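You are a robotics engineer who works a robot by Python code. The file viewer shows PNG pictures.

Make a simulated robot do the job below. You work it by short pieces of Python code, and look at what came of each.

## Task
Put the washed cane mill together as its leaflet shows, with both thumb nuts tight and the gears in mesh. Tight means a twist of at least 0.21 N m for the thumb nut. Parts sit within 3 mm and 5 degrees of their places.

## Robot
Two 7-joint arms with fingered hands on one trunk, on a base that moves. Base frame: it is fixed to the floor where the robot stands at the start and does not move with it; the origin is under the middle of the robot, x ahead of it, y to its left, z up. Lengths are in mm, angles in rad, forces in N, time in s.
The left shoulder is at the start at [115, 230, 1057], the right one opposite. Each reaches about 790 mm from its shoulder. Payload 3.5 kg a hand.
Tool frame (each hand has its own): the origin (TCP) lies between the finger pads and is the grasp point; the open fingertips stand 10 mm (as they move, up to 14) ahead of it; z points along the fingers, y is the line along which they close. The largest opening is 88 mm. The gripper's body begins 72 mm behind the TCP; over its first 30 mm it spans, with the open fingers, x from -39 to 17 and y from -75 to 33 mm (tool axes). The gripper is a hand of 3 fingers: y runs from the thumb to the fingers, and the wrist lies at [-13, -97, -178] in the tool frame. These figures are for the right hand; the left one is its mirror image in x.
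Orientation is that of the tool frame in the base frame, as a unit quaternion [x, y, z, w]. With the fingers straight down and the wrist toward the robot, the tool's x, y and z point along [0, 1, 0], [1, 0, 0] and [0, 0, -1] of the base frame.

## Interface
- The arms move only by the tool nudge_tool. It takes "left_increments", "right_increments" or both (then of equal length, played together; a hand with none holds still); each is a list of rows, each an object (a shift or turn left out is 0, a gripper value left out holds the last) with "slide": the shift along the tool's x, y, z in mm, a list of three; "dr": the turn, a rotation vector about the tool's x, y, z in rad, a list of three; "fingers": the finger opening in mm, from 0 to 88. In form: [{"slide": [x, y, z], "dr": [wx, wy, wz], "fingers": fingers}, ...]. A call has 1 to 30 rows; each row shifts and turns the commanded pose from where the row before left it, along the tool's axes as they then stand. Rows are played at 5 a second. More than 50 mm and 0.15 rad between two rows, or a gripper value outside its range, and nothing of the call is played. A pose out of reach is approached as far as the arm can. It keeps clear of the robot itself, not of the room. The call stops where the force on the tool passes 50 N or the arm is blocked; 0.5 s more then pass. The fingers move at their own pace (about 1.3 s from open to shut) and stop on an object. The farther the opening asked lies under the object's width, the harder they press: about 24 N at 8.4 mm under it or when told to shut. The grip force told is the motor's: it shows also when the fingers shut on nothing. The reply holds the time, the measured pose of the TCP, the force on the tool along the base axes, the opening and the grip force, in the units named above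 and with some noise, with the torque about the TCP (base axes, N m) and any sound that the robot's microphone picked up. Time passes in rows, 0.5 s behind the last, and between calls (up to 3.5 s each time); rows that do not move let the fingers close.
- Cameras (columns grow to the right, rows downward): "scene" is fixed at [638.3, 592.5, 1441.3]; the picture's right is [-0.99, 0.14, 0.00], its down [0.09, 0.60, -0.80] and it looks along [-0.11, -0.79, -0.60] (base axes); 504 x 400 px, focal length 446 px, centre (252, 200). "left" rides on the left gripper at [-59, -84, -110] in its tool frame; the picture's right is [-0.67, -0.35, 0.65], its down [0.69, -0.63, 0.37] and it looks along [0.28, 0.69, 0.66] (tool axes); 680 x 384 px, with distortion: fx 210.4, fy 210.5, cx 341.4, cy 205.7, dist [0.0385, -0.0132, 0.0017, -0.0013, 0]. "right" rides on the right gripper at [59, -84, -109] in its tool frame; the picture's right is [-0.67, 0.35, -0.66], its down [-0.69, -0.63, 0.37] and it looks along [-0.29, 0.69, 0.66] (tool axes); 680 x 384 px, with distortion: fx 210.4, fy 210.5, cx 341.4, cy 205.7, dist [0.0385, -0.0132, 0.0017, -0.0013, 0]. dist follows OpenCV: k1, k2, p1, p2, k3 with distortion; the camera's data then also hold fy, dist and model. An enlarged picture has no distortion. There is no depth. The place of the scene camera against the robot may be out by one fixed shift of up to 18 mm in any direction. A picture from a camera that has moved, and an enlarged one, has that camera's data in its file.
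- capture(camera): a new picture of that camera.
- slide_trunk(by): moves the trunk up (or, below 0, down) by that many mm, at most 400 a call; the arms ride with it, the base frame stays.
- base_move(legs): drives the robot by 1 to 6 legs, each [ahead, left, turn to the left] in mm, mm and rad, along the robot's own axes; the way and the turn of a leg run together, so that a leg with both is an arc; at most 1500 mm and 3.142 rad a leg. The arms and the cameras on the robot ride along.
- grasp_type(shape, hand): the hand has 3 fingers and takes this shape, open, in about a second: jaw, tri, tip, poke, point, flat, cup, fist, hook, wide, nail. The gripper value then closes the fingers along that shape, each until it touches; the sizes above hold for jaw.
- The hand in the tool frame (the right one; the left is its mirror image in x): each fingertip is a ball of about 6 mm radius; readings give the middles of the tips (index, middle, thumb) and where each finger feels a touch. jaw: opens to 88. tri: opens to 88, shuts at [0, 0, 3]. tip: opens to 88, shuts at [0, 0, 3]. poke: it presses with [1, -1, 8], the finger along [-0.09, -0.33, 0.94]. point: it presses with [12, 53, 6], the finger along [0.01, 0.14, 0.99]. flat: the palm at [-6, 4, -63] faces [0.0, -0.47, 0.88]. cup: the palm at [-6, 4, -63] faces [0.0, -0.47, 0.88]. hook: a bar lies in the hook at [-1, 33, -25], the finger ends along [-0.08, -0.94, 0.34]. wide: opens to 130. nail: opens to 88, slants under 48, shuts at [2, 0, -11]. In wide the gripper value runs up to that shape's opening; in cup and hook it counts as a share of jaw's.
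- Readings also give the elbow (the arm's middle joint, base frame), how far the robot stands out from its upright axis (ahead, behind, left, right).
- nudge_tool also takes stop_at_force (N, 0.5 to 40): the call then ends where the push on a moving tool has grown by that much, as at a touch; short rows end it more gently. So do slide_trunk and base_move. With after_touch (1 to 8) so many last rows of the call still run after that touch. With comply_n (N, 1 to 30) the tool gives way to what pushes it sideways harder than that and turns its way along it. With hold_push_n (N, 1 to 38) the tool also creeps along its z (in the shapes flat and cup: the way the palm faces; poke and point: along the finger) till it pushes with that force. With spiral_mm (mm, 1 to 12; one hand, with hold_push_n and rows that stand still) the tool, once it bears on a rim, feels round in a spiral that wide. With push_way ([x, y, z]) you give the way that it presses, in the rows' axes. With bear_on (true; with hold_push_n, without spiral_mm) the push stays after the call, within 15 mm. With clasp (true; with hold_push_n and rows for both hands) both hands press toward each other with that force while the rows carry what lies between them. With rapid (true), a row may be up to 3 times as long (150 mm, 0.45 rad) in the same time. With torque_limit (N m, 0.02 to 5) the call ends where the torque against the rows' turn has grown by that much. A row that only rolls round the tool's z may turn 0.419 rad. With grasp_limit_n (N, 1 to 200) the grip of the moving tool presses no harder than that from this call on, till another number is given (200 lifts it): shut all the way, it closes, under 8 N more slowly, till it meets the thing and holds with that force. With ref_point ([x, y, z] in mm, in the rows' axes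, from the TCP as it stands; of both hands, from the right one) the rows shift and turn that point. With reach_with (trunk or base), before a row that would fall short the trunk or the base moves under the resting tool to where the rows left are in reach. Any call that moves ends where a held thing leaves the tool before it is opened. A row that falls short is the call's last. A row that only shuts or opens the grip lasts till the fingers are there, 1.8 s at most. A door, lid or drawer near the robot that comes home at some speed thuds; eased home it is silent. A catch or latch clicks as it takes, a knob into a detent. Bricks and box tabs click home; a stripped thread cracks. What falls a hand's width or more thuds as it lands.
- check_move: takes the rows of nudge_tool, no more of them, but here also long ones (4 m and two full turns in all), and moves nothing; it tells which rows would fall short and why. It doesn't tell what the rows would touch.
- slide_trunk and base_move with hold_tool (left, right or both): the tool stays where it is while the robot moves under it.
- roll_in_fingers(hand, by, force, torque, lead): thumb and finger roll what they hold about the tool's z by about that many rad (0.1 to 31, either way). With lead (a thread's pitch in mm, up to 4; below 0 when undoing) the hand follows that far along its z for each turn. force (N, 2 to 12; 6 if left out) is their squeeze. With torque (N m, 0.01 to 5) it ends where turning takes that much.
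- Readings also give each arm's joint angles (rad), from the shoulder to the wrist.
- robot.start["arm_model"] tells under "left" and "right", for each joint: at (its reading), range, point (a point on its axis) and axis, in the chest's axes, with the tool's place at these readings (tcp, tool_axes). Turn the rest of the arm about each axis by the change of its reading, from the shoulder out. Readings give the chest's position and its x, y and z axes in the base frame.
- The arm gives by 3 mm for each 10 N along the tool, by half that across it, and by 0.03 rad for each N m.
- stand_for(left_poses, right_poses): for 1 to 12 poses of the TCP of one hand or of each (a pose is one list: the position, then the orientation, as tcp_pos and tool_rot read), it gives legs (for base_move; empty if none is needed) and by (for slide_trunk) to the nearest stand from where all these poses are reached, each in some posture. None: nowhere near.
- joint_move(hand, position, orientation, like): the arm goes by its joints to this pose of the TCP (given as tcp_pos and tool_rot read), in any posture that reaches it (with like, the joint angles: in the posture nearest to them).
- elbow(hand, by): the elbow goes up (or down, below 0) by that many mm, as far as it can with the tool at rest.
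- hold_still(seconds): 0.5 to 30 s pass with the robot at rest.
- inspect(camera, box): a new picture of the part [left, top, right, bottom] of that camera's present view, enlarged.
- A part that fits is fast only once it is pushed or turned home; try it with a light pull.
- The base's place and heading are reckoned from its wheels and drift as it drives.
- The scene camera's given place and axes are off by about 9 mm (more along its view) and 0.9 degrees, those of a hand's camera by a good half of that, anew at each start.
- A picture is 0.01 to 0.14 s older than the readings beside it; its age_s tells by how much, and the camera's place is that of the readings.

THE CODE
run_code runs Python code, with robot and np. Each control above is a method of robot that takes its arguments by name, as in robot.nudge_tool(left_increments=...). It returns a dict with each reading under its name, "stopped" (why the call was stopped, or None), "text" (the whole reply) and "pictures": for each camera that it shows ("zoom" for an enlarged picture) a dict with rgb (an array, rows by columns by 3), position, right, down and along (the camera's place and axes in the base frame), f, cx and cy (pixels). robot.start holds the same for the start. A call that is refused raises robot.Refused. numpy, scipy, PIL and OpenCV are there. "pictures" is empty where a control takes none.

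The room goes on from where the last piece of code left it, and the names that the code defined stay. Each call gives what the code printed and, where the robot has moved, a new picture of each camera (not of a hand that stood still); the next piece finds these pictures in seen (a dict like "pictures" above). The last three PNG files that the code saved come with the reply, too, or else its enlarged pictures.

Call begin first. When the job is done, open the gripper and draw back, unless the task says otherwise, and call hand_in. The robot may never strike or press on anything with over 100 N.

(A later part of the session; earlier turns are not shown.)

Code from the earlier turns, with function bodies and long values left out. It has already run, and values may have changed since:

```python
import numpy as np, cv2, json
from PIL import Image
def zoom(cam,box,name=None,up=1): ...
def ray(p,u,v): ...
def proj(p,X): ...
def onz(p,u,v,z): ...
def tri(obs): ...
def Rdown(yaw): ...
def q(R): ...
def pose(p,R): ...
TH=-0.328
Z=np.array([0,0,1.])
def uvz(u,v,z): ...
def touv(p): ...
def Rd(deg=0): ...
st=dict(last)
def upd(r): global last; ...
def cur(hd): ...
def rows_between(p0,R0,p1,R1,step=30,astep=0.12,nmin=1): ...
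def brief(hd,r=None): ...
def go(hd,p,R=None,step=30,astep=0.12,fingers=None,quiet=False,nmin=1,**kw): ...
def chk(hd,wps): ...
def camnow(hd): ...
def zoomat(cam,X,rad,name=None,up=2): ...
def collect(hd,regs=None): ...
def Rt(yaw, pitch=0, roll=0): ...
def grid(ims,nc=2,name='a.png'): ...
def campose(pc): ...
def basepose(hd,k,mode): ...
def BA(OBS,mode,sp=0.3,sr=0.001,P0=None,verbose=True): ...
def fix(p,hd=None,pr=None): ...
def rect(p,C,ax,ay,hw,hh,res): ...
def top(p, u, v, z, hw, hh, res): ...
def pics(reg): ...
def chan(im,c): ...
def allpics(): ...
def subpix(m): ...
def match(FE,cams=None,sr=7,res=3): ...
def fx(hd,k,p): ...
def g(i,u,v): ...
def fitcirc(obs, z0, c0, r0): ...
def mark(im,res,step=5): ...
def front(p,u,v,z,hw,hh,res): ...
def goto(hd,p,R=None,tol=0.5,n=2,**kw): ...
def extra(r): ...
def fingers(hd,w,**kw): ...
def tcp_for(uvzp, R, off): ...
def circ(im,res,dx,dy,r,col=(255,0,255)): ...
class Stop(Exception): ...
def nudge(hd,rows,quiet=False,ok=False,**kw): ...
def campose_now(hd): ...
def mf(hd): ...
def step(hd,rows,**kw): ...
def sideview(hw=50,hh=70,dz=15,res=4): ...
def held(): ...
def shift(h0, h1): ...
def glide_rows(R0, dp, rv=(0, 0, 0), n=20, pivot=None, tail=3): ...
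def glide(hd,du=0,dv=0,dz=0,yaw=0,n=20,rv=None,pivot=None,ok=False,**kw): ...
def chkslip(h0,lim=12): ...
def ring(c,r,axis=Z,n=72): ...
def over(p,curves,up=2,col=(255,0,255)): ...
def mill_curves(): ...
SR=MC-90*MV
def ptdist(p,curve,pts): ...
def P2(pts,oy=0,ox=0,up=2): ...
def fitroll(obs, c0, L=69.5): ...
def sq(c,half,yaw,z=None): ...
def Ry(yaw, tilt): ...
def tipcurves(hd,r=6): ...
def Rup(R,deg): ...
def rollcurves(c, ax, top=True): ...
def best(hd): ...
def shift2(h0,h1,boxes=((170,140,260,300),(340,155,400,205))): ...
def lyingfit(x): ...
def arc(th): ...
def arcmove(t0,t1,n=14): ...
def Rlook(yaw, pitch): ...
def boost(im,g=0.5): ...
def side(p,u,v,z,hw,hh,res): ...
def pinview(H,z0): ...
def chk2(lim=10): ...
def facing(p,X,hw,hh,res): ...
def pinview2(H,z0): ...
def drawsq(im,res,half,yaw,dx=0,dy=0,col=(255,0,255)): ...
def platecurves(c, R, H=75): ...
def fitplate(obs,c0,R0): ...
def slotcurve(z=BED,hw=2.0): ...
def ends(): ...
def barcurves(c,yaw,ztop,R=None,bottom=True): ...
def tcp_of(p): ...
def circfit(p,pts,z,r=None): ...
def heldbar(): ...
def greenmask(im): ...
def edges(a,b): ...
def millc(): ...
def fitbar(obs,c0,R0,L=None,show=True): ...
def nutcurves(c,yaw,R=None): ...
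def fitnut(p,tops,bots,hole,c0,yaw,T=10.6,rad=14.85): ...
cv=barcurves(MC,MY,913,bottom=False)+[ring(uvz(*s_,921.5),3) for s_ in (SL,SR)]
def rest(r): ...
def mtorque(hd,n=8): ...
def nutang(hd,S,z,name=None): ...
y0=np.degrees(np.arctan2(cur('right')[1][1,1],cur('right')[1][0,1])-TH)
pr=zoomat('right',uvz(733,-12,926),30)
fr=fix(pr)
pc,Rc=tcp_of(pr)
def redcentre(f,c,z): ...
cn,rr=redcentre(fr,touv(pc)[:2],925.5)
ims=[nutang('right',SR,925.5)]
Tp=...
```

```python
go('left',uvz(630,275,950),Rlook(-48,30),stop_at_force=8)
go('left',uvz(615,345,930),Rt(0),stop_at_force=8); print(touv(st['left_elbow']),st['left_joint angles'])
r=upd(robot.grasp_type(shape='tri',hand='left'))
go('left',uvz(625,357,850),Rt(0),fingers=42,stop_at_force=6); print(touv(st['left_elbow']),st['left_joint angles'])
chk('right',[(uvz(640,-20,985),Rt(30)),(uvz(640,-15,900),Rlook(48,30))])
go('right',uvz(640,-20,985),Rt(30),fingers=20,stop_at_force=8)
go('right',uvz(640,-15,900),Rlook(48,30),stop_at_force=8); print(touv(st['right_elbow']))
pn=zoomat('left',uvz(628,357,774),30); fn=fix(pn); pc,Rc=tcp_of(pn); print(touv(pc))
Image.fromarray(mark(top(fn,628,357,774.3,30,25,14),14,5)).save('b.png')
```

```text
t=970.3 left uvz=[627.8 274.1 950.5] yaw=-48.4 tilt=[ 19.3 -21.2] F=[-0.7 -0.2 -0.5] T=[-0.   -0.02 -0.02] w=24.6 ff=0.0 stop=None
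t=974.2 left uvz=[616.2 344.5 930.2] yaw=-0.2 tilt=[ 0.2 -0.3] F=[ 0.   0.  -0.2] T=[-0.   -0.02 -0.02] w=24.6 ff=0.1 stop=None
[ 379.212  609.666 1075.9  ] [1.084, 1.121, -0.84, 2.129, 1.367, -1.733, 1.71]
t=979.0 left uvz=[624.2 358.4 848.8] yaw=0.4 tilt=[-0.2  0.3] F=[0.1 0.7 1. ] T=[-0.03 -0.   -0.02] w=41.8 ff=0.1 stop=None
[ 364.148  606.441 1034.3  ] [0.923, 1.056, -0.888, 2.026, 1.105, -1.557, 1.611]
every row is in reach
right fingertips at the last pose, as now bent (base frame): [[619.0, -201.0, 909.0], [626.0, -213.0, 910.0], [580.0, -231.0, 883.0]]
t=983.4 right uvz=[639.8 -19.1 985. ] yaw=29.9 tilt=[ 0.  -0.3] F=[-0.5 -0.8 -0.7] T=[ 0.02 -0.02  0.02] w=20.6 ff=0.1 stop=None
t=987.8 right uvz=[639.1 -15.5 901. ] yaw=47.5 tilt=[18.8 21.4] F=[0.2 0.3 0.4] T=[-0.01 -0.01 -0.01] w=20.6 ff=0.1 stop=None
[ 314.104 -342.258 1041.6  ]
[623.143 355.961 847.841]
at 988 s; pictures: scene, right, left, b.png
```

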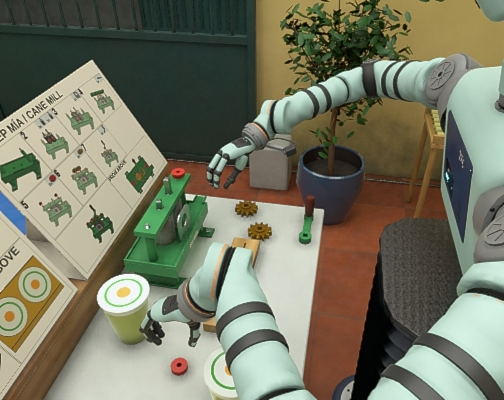

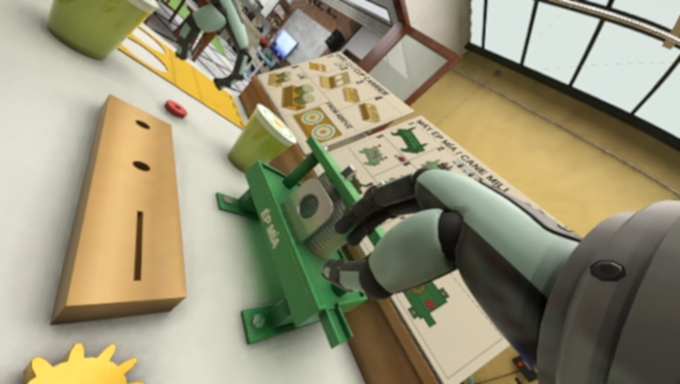

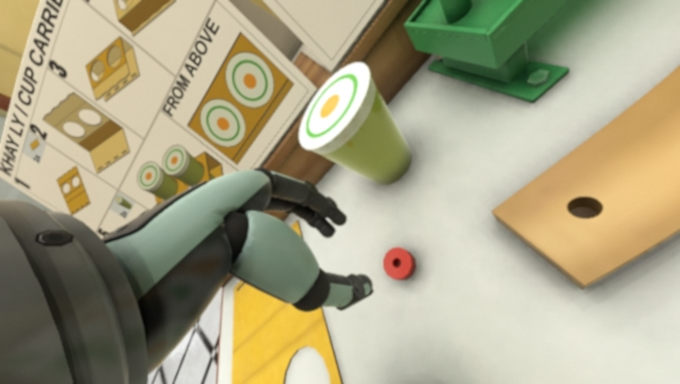

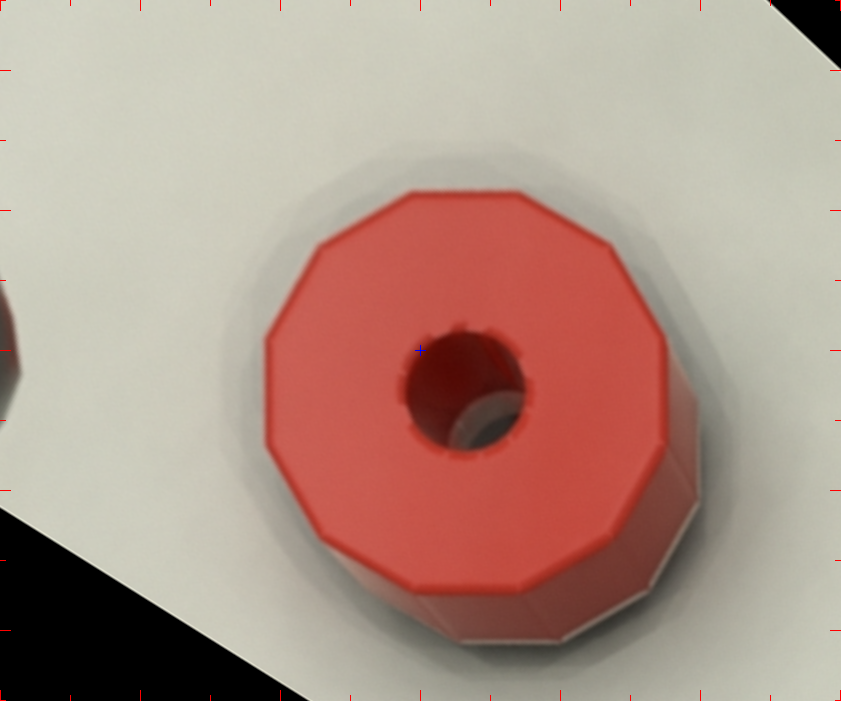

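```python
glide('left',1.9,-2.3,-53,yaw=-0.4,n=14,stop_at_force=4); brief('left'); print(touv(st['left_elbow']),st['left_fingertips'])
pn=zoomat('left',uvz(625,354,778),30); fn=fix(pn); pc,Rc=tcp_of(pn); print(touv(pc))
cn,rr=redcentre(fn,touv(pc)[:2],774.3); print(cn,rr,cn-touv(pc)[:2])
pt,R_=cur('left')
Image.fromarray(over(fn,nutcurves(uvz(*cn,774.3),0)+[ring(pc+Rc@np.array(t),6,fn['along']) for t in st['left_fingertips']])).save('a.png')
```

```text
t=991.6 uvz=[626.  353.9 797. ] mF=[ 0.108 -0.037 -0.02 ] T=[-0.02 -0.02  0.03] w=41.8 ff=0.0  
t=991.6 left uvz=[626.  353.9 797. ] yaw=-0.2 tilt=[-0.2  0.3] F=[-0.6  0.1 -0.3] T=[-0.02 -0.02  0.03] w=41.8 ff=0.0 stop=None
[ 358.532  599.354 1005.3  ] [[-7.4, 26.8, 2.8], [7.0, 27.1, 3.1], [0.0, -27.1, 1.8]]
[626.035 354.263 796.107]
[626.635 355.163] 4.2201995849609375 [0.6 0.9]
at 992 s; pictures: scene, left, a.png
```

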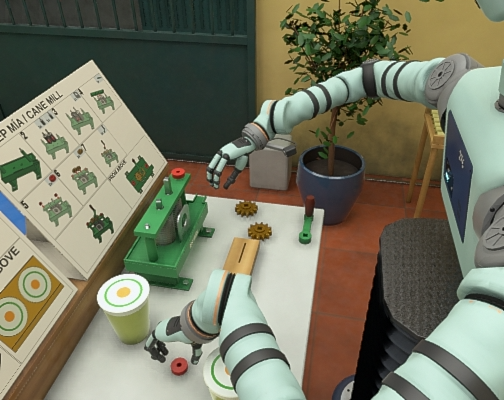

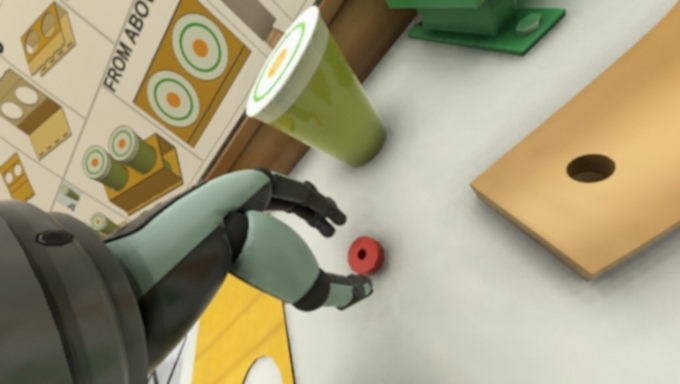

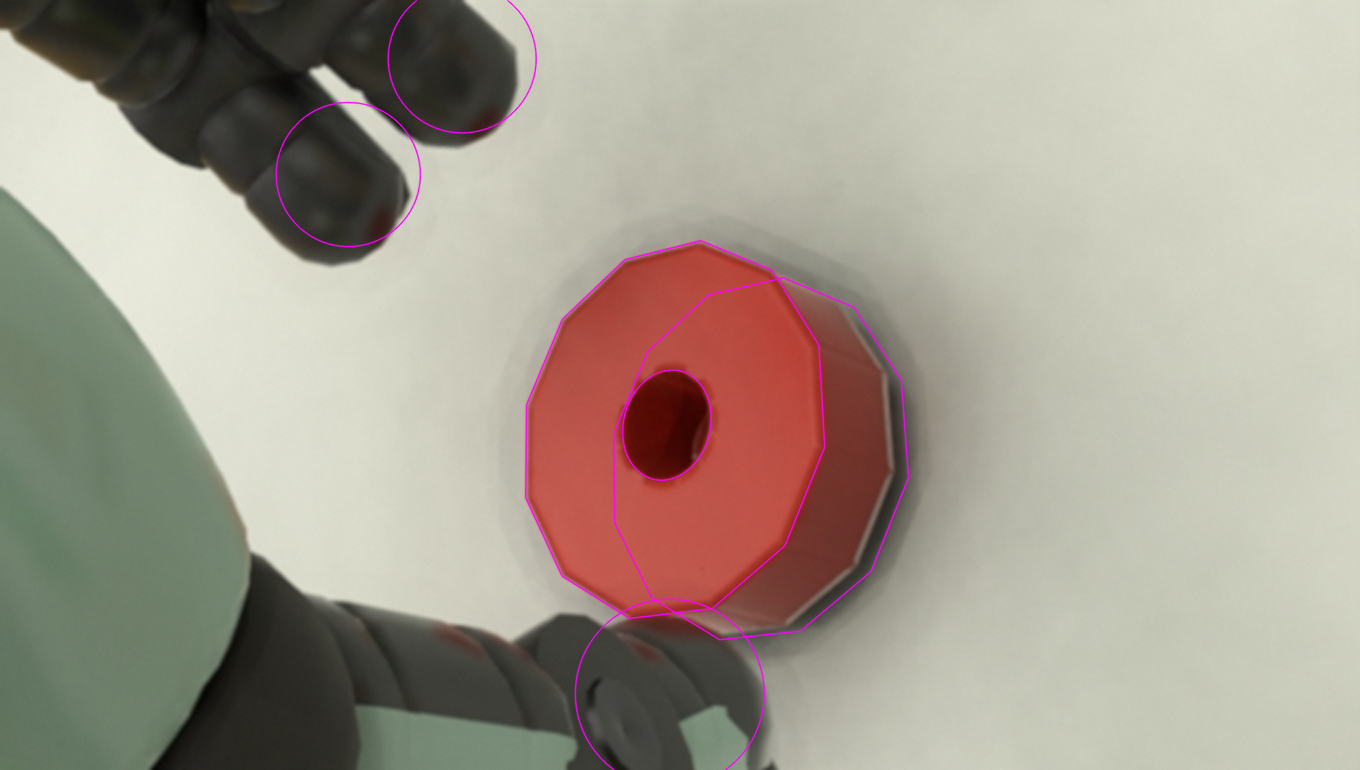

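```python
glide('left',1.0,-0.2,-24,n=14,stop_at_force=3)
r=step('left',[{'fingers':0},{},{},{}],grasp_limit_n=12); print(st['left_fingertips'],st['left_touch'])
glide('left',0,0,20,n=8)
pn=zoomat('left',cur('left')[0],30); fn=fix(pn); pc,Rc=tcp_of(pn); print(touv(pc))
cn,rr=redcentre(fn,touv(pc)[:2],pc[2]+1.2); print(cn,rr,cn-touv(pc)[:2])
Image.fromarray(over(fn,nutcurves(uvz(*cn,pc[2]+1.2),0))).save('a.png')
```

```text
t=995.2 uvz=[626.2 355.6 773.2] mF=[-0.121  0.138 -0.09 ] T=[ 0.02  0.05 -0.01] w=41.8 ff=0.1  
t=997.0 uvz=[626.1 355.7 773.2] mF=[0.104 0.099 0.   ] T=[-0.   -0.02  0.03] w=23.3 ff=9.3  
[[-7.2, 16.5, 2.8], [6.9, 17.0, 2.8], [-1.6, -18.0, 2.3]] [[-4.9, 12.4, 2.7], [6.5, 12.6, 2.7], [0.3, -14.6, 2.2]]
t=999.3 uvz=[625.9 355.5 793. ] mF=[-0.017  0.205 -0.29 ] T=[-0.03  0.04 -0.01] w=21.8 ff=12.4  
[626.586 352.396 792.524]
[625.432 354.49 ] 4.22996940612793 [-1.154  2.094]
at 999 s; pictures: scene, left, a.png
```

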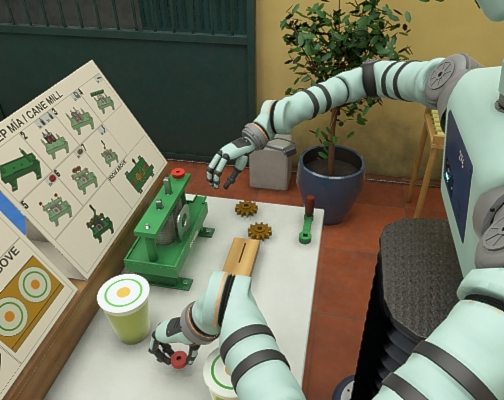

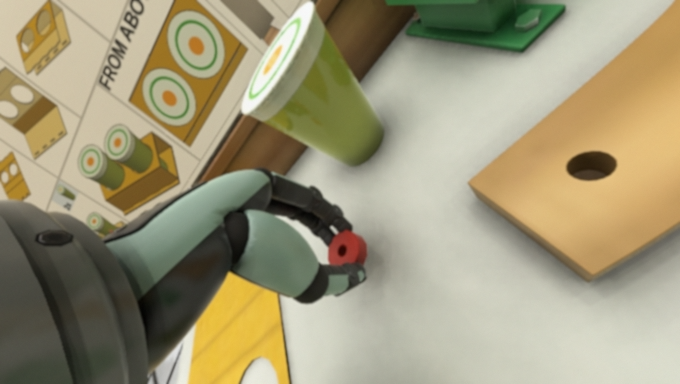

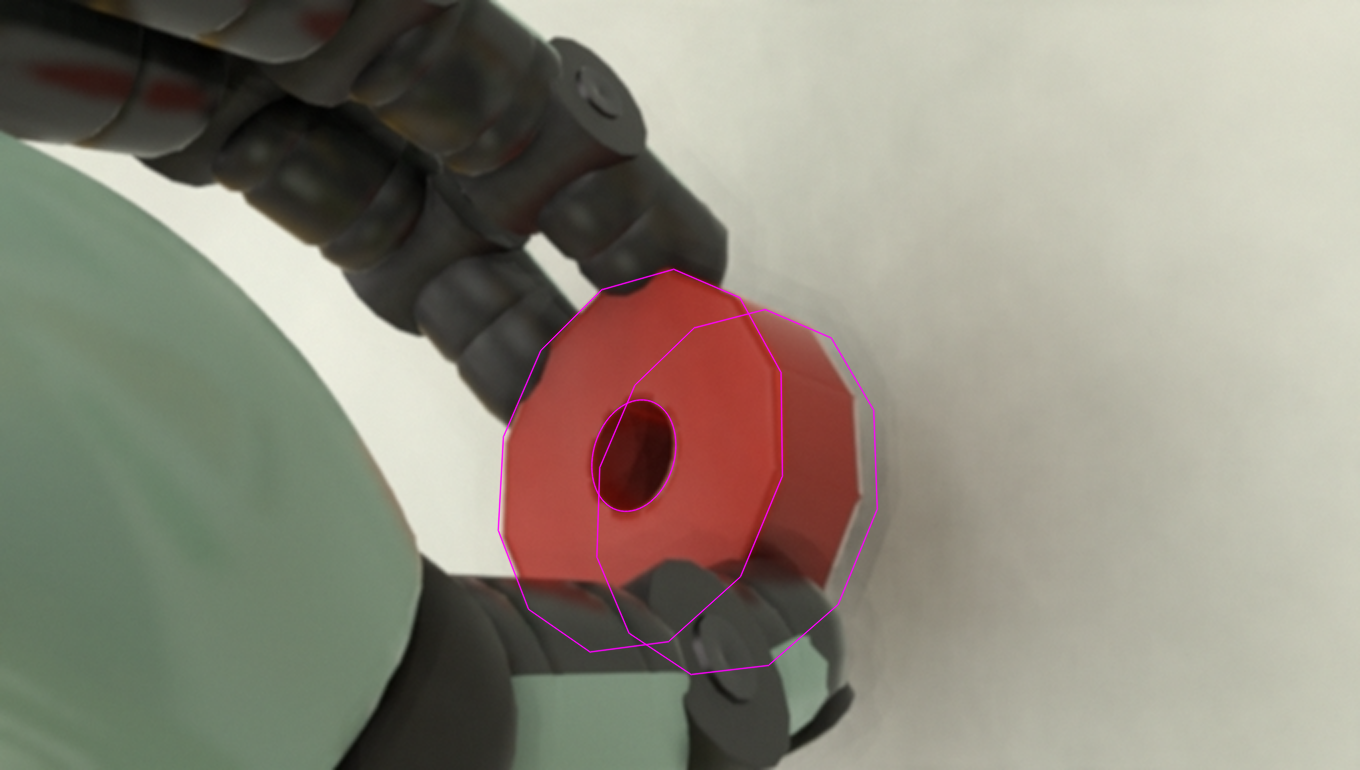

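```python
c,R=fitnut(fn,[(672,269),(741,298),(780,372),(781,478),(504,436),(502,531)],[(818,333),(854,396),(860,496)],(635,456),pc+1.2*Z,0,T=10)
NTL=Rc.T@(c-pc); print('in tool',NTL.round(2))
glide('left',0,-15,110,n=14)
glide('left',30,-100,50,yaw=10,n=18)
p0=touv(cur('left')[0])
glide('left',736.9-p0[0]+1,168-p0[1]-1.5,953-p0[2],yaw=10,n=16,stop_at_force=5); brief('left'); print(touv(st['left_elbow']),st['left_joint angles'])
pl=zoomat('left',uvz(736,168,932),32); fl=fix(pl); pc,Rc=tcp_of(pl); print(touv(pc), touv(pc+Rc@NTL))
pr=zoomat('right',uvz(736,168,930),32); fr=fix(pr)
Image.fromarray(over(fl,cv+nutcurves(pc+Rc@NTL,20))).save('a.png'); Image.fromarray(over(fr,cv+nutcurves(pc+Rc@NTL,20))).save('b.png')
```

```text
top [625.42 354.47 793.53] normal [-0.02   0.014  1.   ] dyaw 0.1 rms 1.22
in tool [ 2.08 -1.17 -0.99]
t=1002.8 uvz=[625.4 339.7 902.2] mF=[ 0.081  0.133 -0.48 ] T=[0.01 0.01 0.02] w=21.7 ff=12.3  
t=1007.7 uvz=[656.9 241.6 953.7] mF=[-0.24  -0.008 -0.49 ] T=[0.03 0.05 0.  ] w=20.7 ff=12.2  
t=1013.5 uvz=[739.  165.1 952.6] mF=[-0.249 -0.201 -0.08 ] T=[ 0.01 -0.01  0.01] w=21.2 ff=11.8  
t=1013.5 left uvz=[739.  165.1 952.6] yaw=20.0 tilt=[-0.4 -0.1] F=[-0.5  0.2 -0.2] T=[ 0.01 -0.01  0.01] w=21.2 ff=11.8 stop=None
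[ 482.745  382.403 1093.7  ] [1.538, 0.38, -1.014, 1.21, 1.339, -1.979, 2.016]
[739.245 164.251 951.087] [737.438 165.804 952.092]
at 1014 s; pictures: scene, left, a.png, b.png
```

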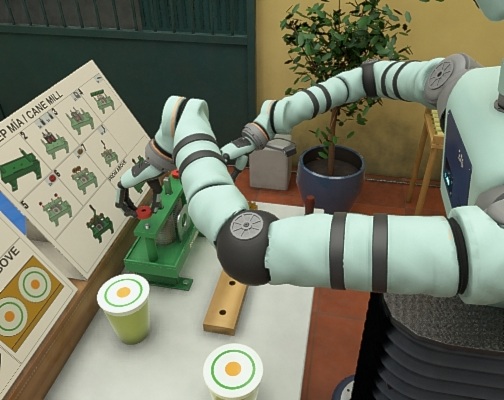

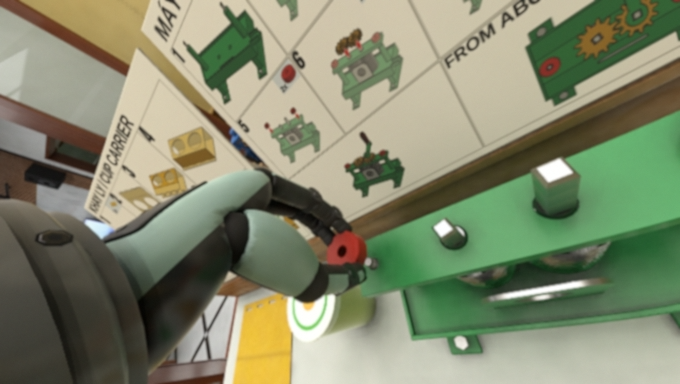

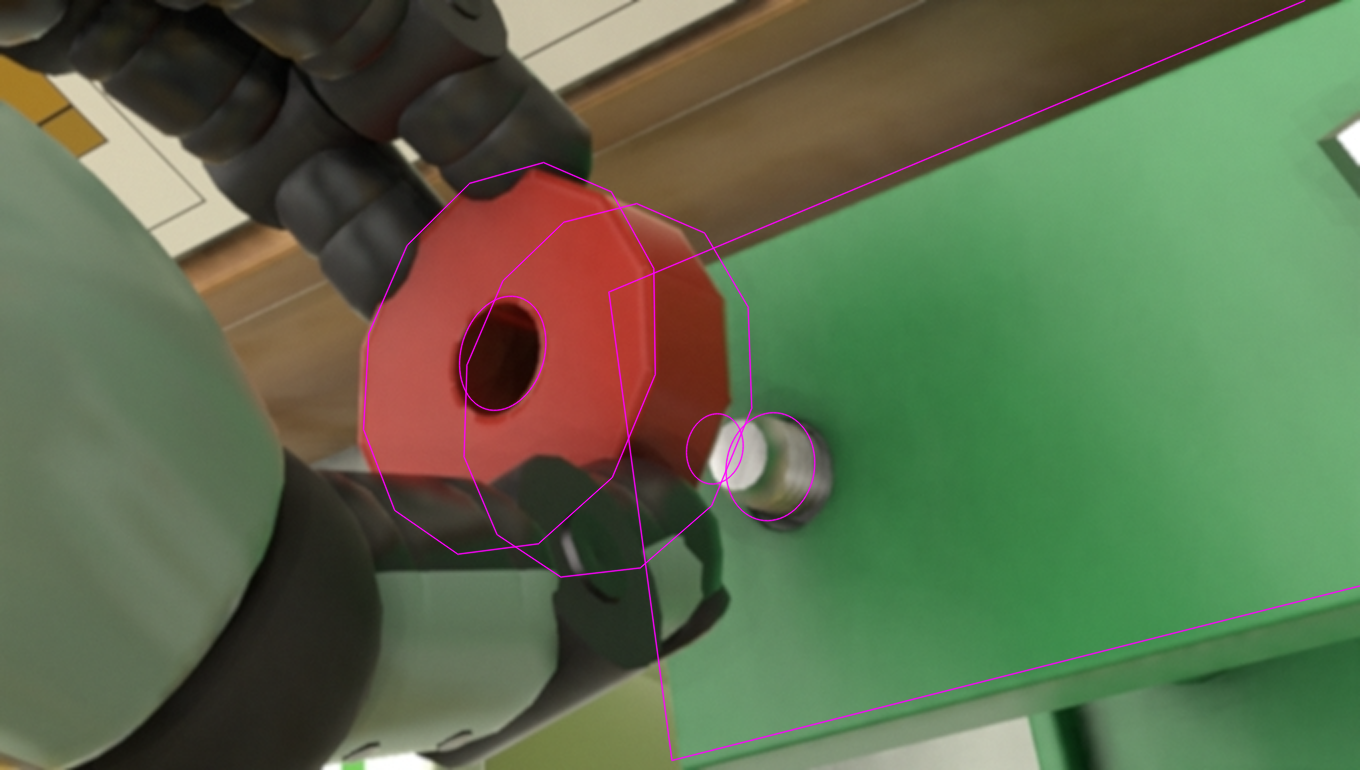

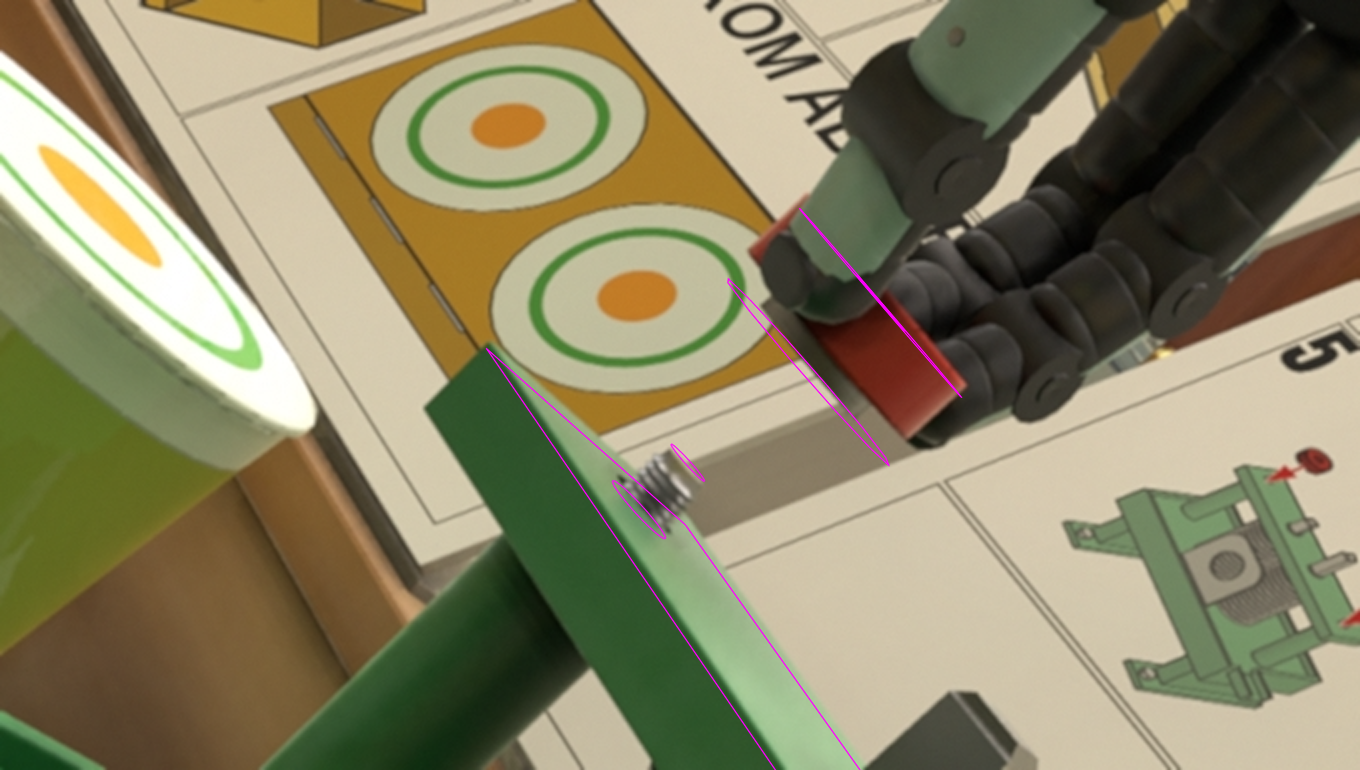

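```python
s1=onz(fl,*P2([(737,454)])[0],920.4); s2=onz(fl,*P2([(787,475)])[0],912.7); n1=onz(fl,*P2([(497,359)])[0],952.1)
print(touv(s1),touv(s2),touv(n1))
d=touv((s1+s2)/2-n1); print(d, 'lateral',d[0]*0.74-d[1]*0.67)
lat=np.array([0.74,-0.67]); d2=d[:2]+0.5*(-1.69-d[:2]@lat)*lat; print(d2)
glide('left',d2[0],d2[1],-16,n=10,stop_at_force=3)
pr=zoomat('right',uvz(736,168,925),20); a=over(pr,[])
Image.fromarray(a).save('a.png')
```

```text
[735.638 166.522 920.4  ] [735.177 166.579 912.7  ] [737.061 166.309 952.1  ]
[ -1.653   0.241 -35.55 ] lateral -1.3849517863503693
[-1.766  0.344]
t=1016.3 uvz=[737.  166.3 935.9] mF=[-0.043 -0.184 -0.04 ] T=[-0.01  0.01  0.  ] w=20.2 ff=12.5
at 1016 s; pictures: scene, left, a.png
```

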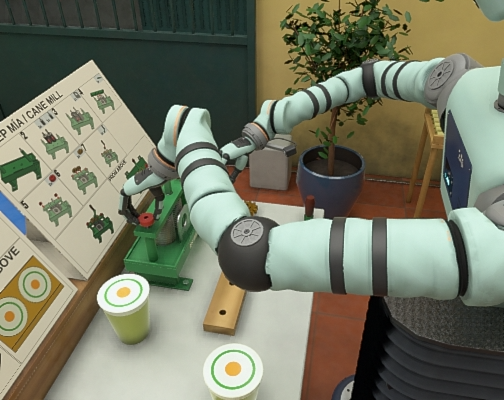

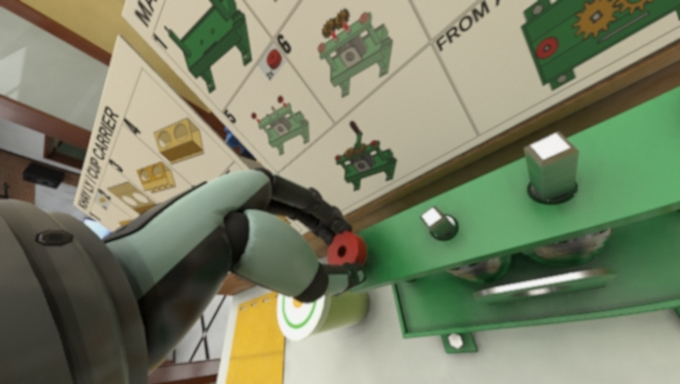

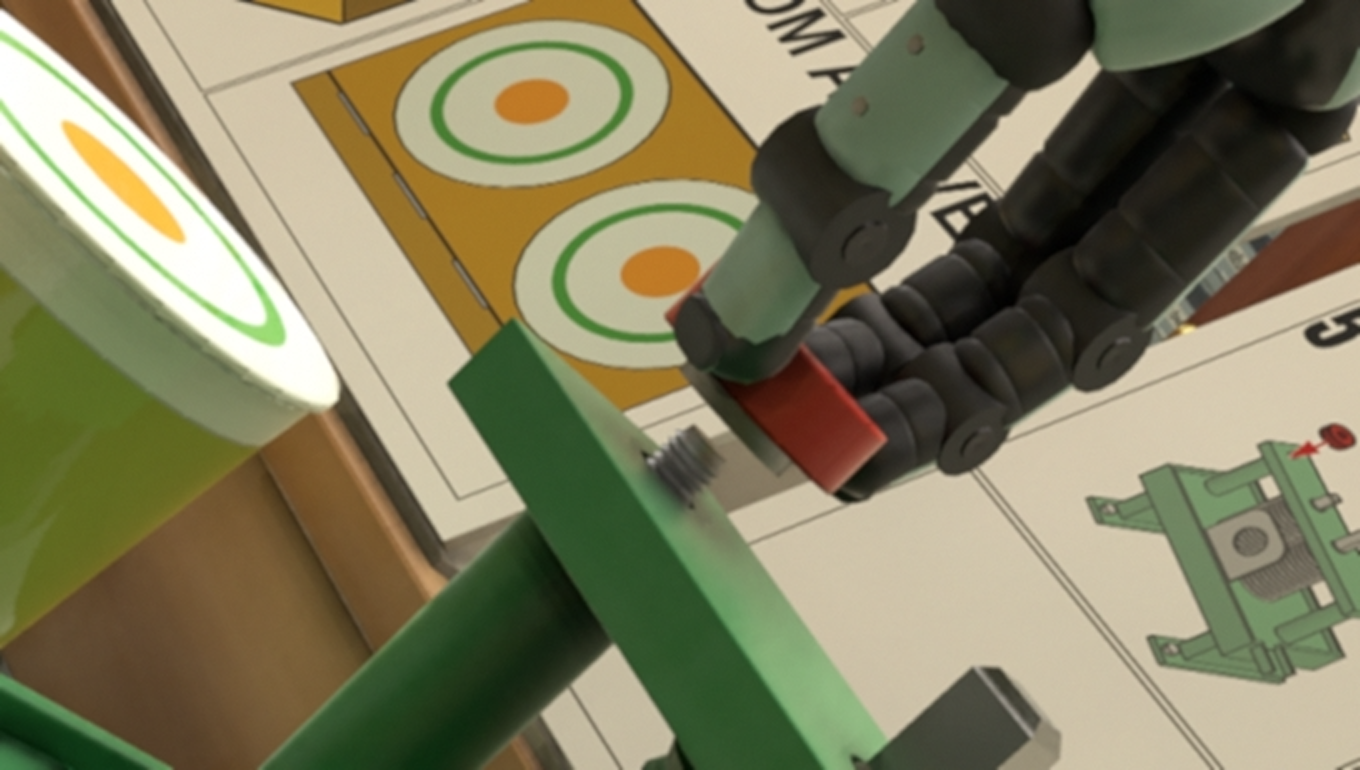

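```python
r=step('left',[{'slide':[0,0,0.5]}]*22,stop_at_force=2.5)
r=upd(robot.hold_still(seconds=0.5)); print(mf('left'),touv(st['left_torque'])); brief('left')
pr=zoomat('right',uvz(736,168,925),20); a=over(pr,[])
F=mf('left')
if cur('left')[0][2]<931.6:
    glide('left',*np.clip(F[:2]*0.25,-0.7,0.7),0,n=2)
    r=step('left',[{}]*3+[{'dr':[0,0,0.1]}]*17+[{}]*3,hold_push_n=3,ref_point=[0.3,0,0],torque_limit=0.12); brief('left'); print(rest(r),touv(st['left_elbow']))
pr=zoomat('right',uvz(736,168,925),20); b=over(pr,[])
grid([a[150:620,330:1030],b[150:620,330:1030]],2,'a.png')
```

```text
t=1019.4 uvz=[737.  165.7 930.8] mF=None T=[ 0.03 -0.01 -0.01] w=20.7 ff=12.2 stopped in row 13 (left hand): the force on the tool changed by as much as was asked; the commanded pose now lies on the row's line, as far along as the tool got 
[ 3.019  0.658 -0.64 ] [ 0.022 -0.035  0.01 ]
t=1019.9 left uvz=[737.  165.7 930.8] yaw=20.1 tilt=[-0.4  0. ] F=[ 2.6  0.8 -0.5] T=[ 0.02 -0.03  0.01] w=20.7 ff=12.3 stop=None
t=1021.0 uvz=[737.4 165.6 931.1] mF=[ 0.106  1.209 -2.78 ] T=[ 0.02 -0.   -0.03] w=20.7 ff=11.9  
t=1025.8 uvz=[736.7 167.1 929.9] mF=[-5.916  0.965  3.08 ] T=[ 0.01 -0.01  0.02] w=20.1 ff=12.3  
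t=1025.8 left uvz=[736.7 167.1 929.9] yaw=-77.5 tilt=[-0.3  0. ] F=[-4.9  1.4  2.7] T=[ 0.01 -0.01  0.02] w=20.1 ff=12.3 stop=None
["left joints allow a turn about the tool's z of: [0.175, -2.443]"] [ 476.828  403.206 1070.8  ]
at 1026 s; pictures: scene, left, a.png
```

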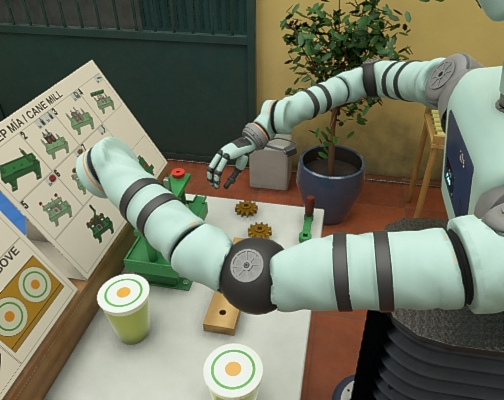

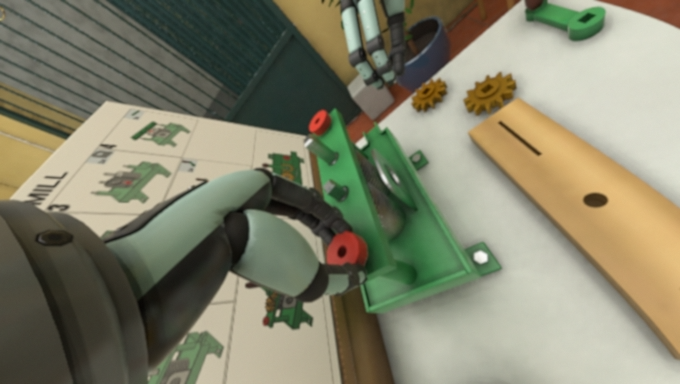

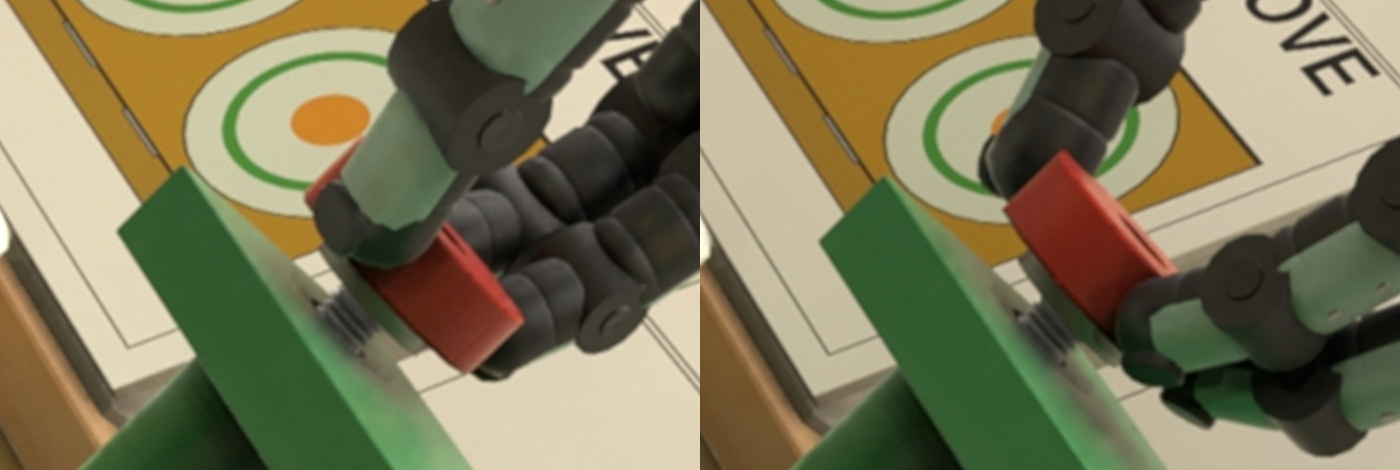

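```python
glide('left',-1.2,0,0.6,n=2)
step('left',[{'fingers':42},{}],grasp_limit_n=200)
glide('left',0,0,45,n=8,stop_at_force=5)
glide('left',0,0,0,yaw=77,n=12)
r=upd(robot.grasp_type(shape='tip',hand='left'))
step('left',[{'fingers':42},{}])
glide('left',0,0,-27,n=8,stop_at_force=4); brief('left'); print(st['left_fingertips'])
pl=zoomat('left',uvz(736,168,930),30); fl=fix(pl); pc,Rc=tcp_of(pl); print(touv(pc))
cn,rr=redcentre(fl,touv(pc)[:2],930.7); print(cn,rr,cn-touv(pc)[:2])
Image.fromarray(mark(top(fl,*touv(pc)[:2],930.7,25,22,14),14,5)).save('b.png')
pr=zoomat('right',uvz(736,168,925),20); Image.fromarray(over(pr,[])).save('a.png')
```

```text
t=1026.9 uvz=[736.7 167.2 929.9] mF=[-3.336  0.956  0.97 ] T=[ 0.02 -0.02  0.  ] w=20.7 ff=11.7  
t=1028.5 uvz=[736.8 166.9 929.6] mF=[-1.039  0.228  0.68 ] T=[ 0.03 -0.01  0.02] w=41.2 ff=0.0  
t=1031.5 uvz=[737.5 166.6 974.3] mF=[-0.364 -0.018  0.13 ] T=[ 0.01 -0.01 -0.02] w=41.2 ff=0.0  
t=1034.6 uvz=[736.7 167.7 975.1] mF=[-0.008  0.304 -0.23 ] T=[ 0.   -0.01 -0.05] w=41.2 ff=0.1  
t=1037.5 uvz=[736.7 167.7 975.1] mF=[ 0.201  0.153 -0.07 ] T=[-0.02 -0.03  0.02] w=41.0 ff=0.0  
t=1040.2 uvz=[735.9 167.4 947.2] mF=[ 0.116  0.187 -0.22 ] T=[-0.03  0.02 -0.02] w=41.2 ff=0.1  
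t=1040.2 left uvz=[735.9 167.4 947.2] yaw=-0.4 tilt=[-0.5 -0.2] F=[0.1 0.  0.2] T=[-0.03  0.02 -0.02] w=41.2 ff=0.1 stop=None
[[0.0, 26.9, 2.0], [6.9, -3.6, -38.6], [-0.4, -28.4, 2.1]]
[737.111 165.238 946.572]
[736.688 167.176] 4.286312103271484 [-0.423  1.938]
at 1040 s; pictures: scene, left, b.png, a.png
```

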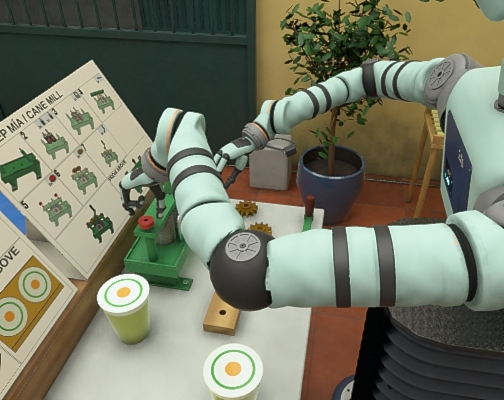

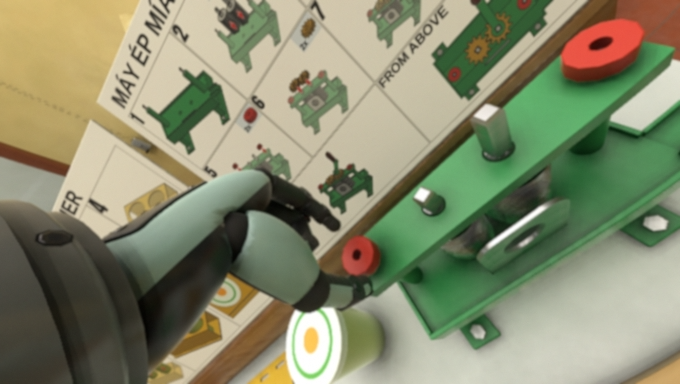

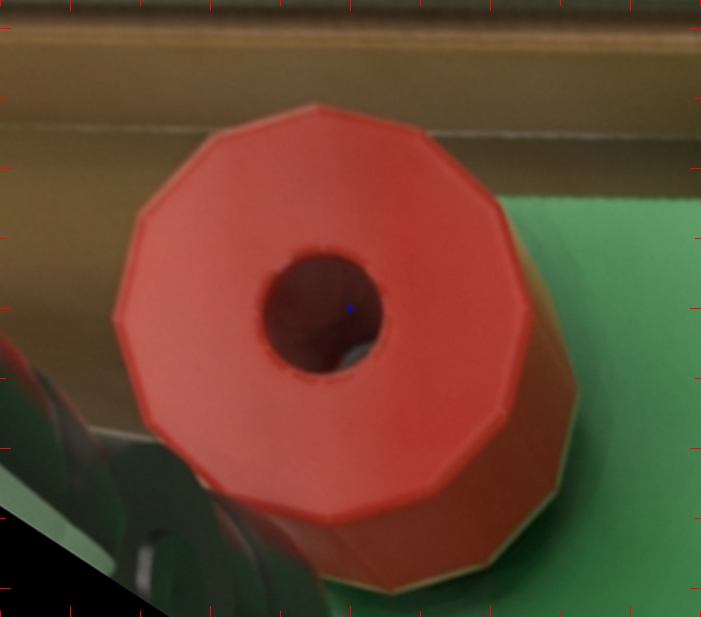

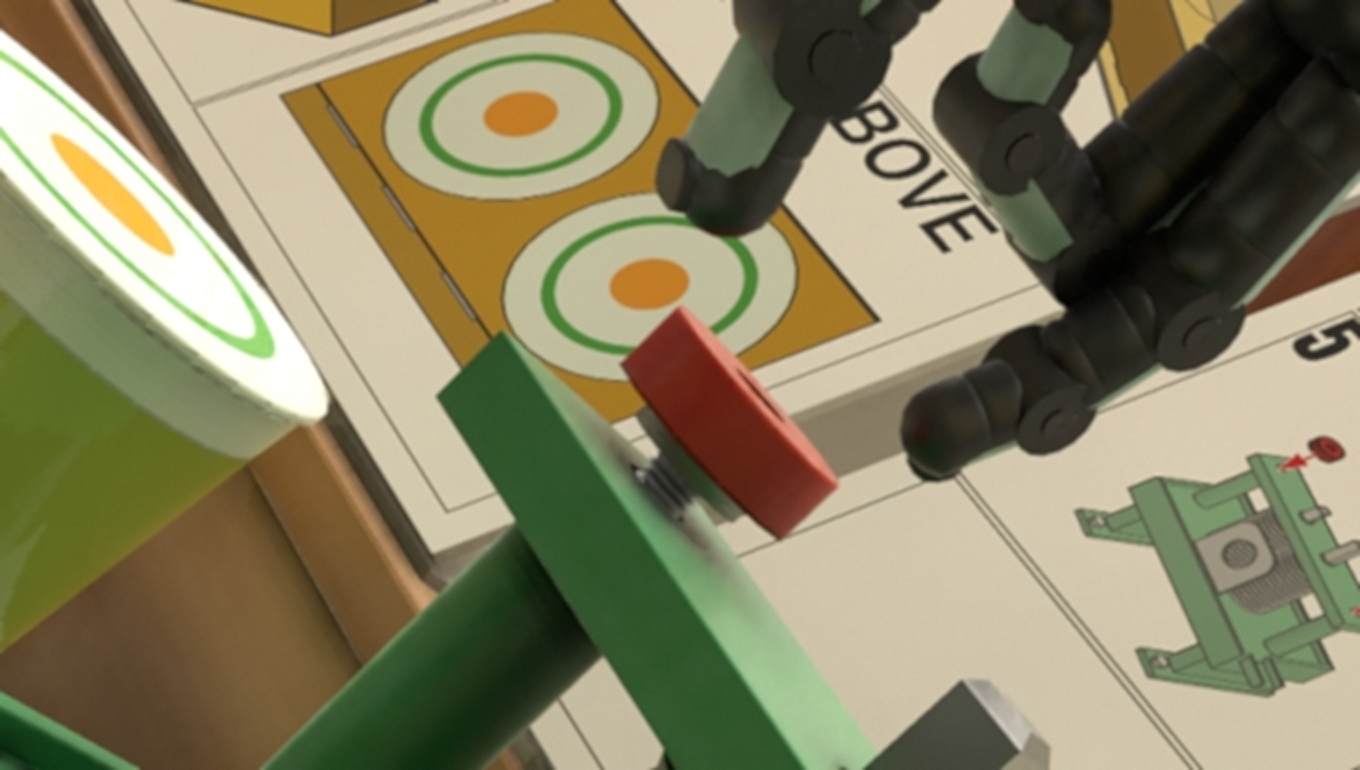

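```python
glide('left',0.5,0,-17.8,n=10,stop_at_force=3)
r=upd(robot.roll_in_fingers(hand='left',by=12,force=6,torque=0.1,lead=1.4)); brief('left'); print(rest(r), st['left_fingertips'])
pr=zoomat('right',uvz(736,168,925),20); a=over(pr,[])
if not r['stopped']:
    r=upd(robot.roll_in_fingers(hand='left',by=12,force=6,torque=0.1,lead=1.4)); brief('left'); print(rest(r), st['left_fingertips'])
pr=zoomat('right',uvz(736,168,925),20); b=over(pr,[])
grid([a[150:620,330:1030],b[150:620,330:1030]],2,'a.png')
```

```text
t=1043.0 uvz=[737.1 167.  929.2] mF=[-0.229 -0.258  0.04 ] T=[-0.    0.03 -0.01] w=41.2 ff=0.1  
t=1085.5 left uvz=[738.9 166.8 926.4] yaw=-0.4 tilt=[-0.5 -0.2] F=[-0.2 -0.6 -0.3] T=[ 0.   -0.01 -0.01] w=34.2 ff=0.0 stop=None
['fingers rolled: 11.973', 'strokes: 20'] [[-0.5, 22.6, 3.2], [7.0, -2.2, -39.2], [-0.7, -24.4, 1.4]]
t=1143.1 left uvz=[737.5 167.8 925.8] yaw=7.8 tilt=[-0.2  0.1] F=[-0.7 -0.   0. ] T=[-0.02 -0.02  0.01] w=34.2 ff=0.1 stop=the twist at the wrist rose to the torque asked for
['fingers rolled: 8.395', 'strokes: 15', 'stopped: the twist at the wrist rose to the torque asked for'] [[0.3, 23.8, 4.3], [7.4, -2.6, -39.3], [0.0, -23.5, 3.0]]
at 1143 s; pictures: scene, left, a.png
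```

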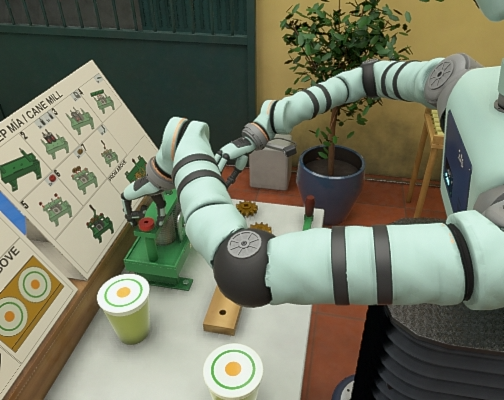

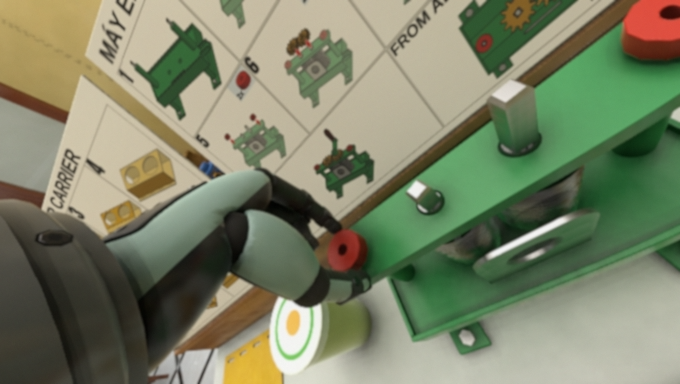

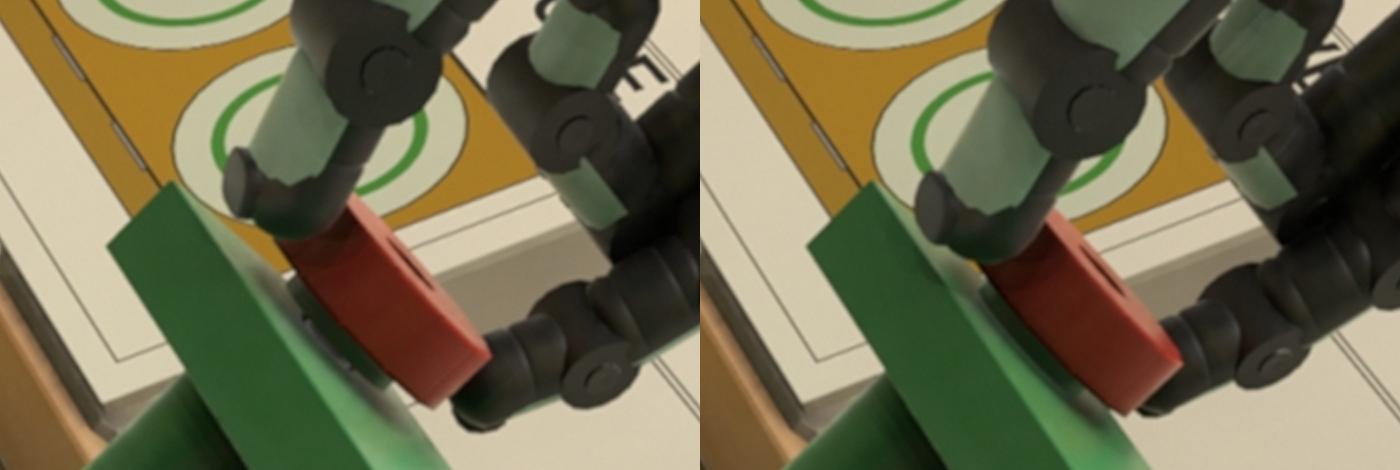

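```python
step('left',[{'fingers':42},{}])
glide('left',0,0,50,n=10,stop_at_force=5)
r=upd(robot.grasp_type(shape='tri',hand='left'))
step('left',[{'fingers':42},{}])
glide('left',0,0,-28,n=8,stop_at_force=4); brief('left')
T0L=mtorque('left',8)
pl=zoomat('left',uvz(736,168,926),30); fl=fix(pl); pc,Rc=tcp_of(pl); print(touv(pc))
cn,rr=redcentre(fl,touv(pc)[:2],925.5); print(cn,rr,cn-touv(pc)[:2], Rc.T@(uvz(*cn,pc[2])-pc))
Image.fromarray(mark(top(fl,*cn,925.5,25,22,14),14,5)).save('b.png')
```

```text
t=1144.0 uvz=[737.5 167.8 925.8] mF=[-0.103 -0.225 -0.07 ] T=[ 0.03  0.02 -0.01] w=40.8 ff=0.1  
t=1147.3 uvz=[737.3 167.1 974.1] mF=[-0.102 -0.352  0.07 ] T=[ 0.   -0.01  0.01] w=40.8 ff=0.2  
t=1149.8 uvz=[737.2 167.2 974.1] mF=[-0.066 -0.054  0.08 ] T=[-0.01 -0.    0.01] w=40.8 ff=0.0  
t=1152.2 uvz=[738.2 167.1 946.5] mF=[0.37  0.496 0.17 ] T=[ 0.   -0.01  0.  ] w=41.6 ff=0.1  
t=1152.2 left uvz=[738.2 167.1 946.5] yaw=7.8 tilt=[-0.2  0.1] F=[0.3 0.2 0.2] T=[ 0.   -0.01  0.  ] w=41.6 ff=0.1 stop=None
T [ 0.001 -0.01  -0.004] +- [0.008 0.006 0.006] F [-0.1  0.   0. ]
[737.711 166.689 946.465]
[736.86  168.705] 4.376772689819336 [-0.851  2.016] [ 2.114 -0.567  0.012]
at 1156 s; pictures: scene, left, b.png
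```

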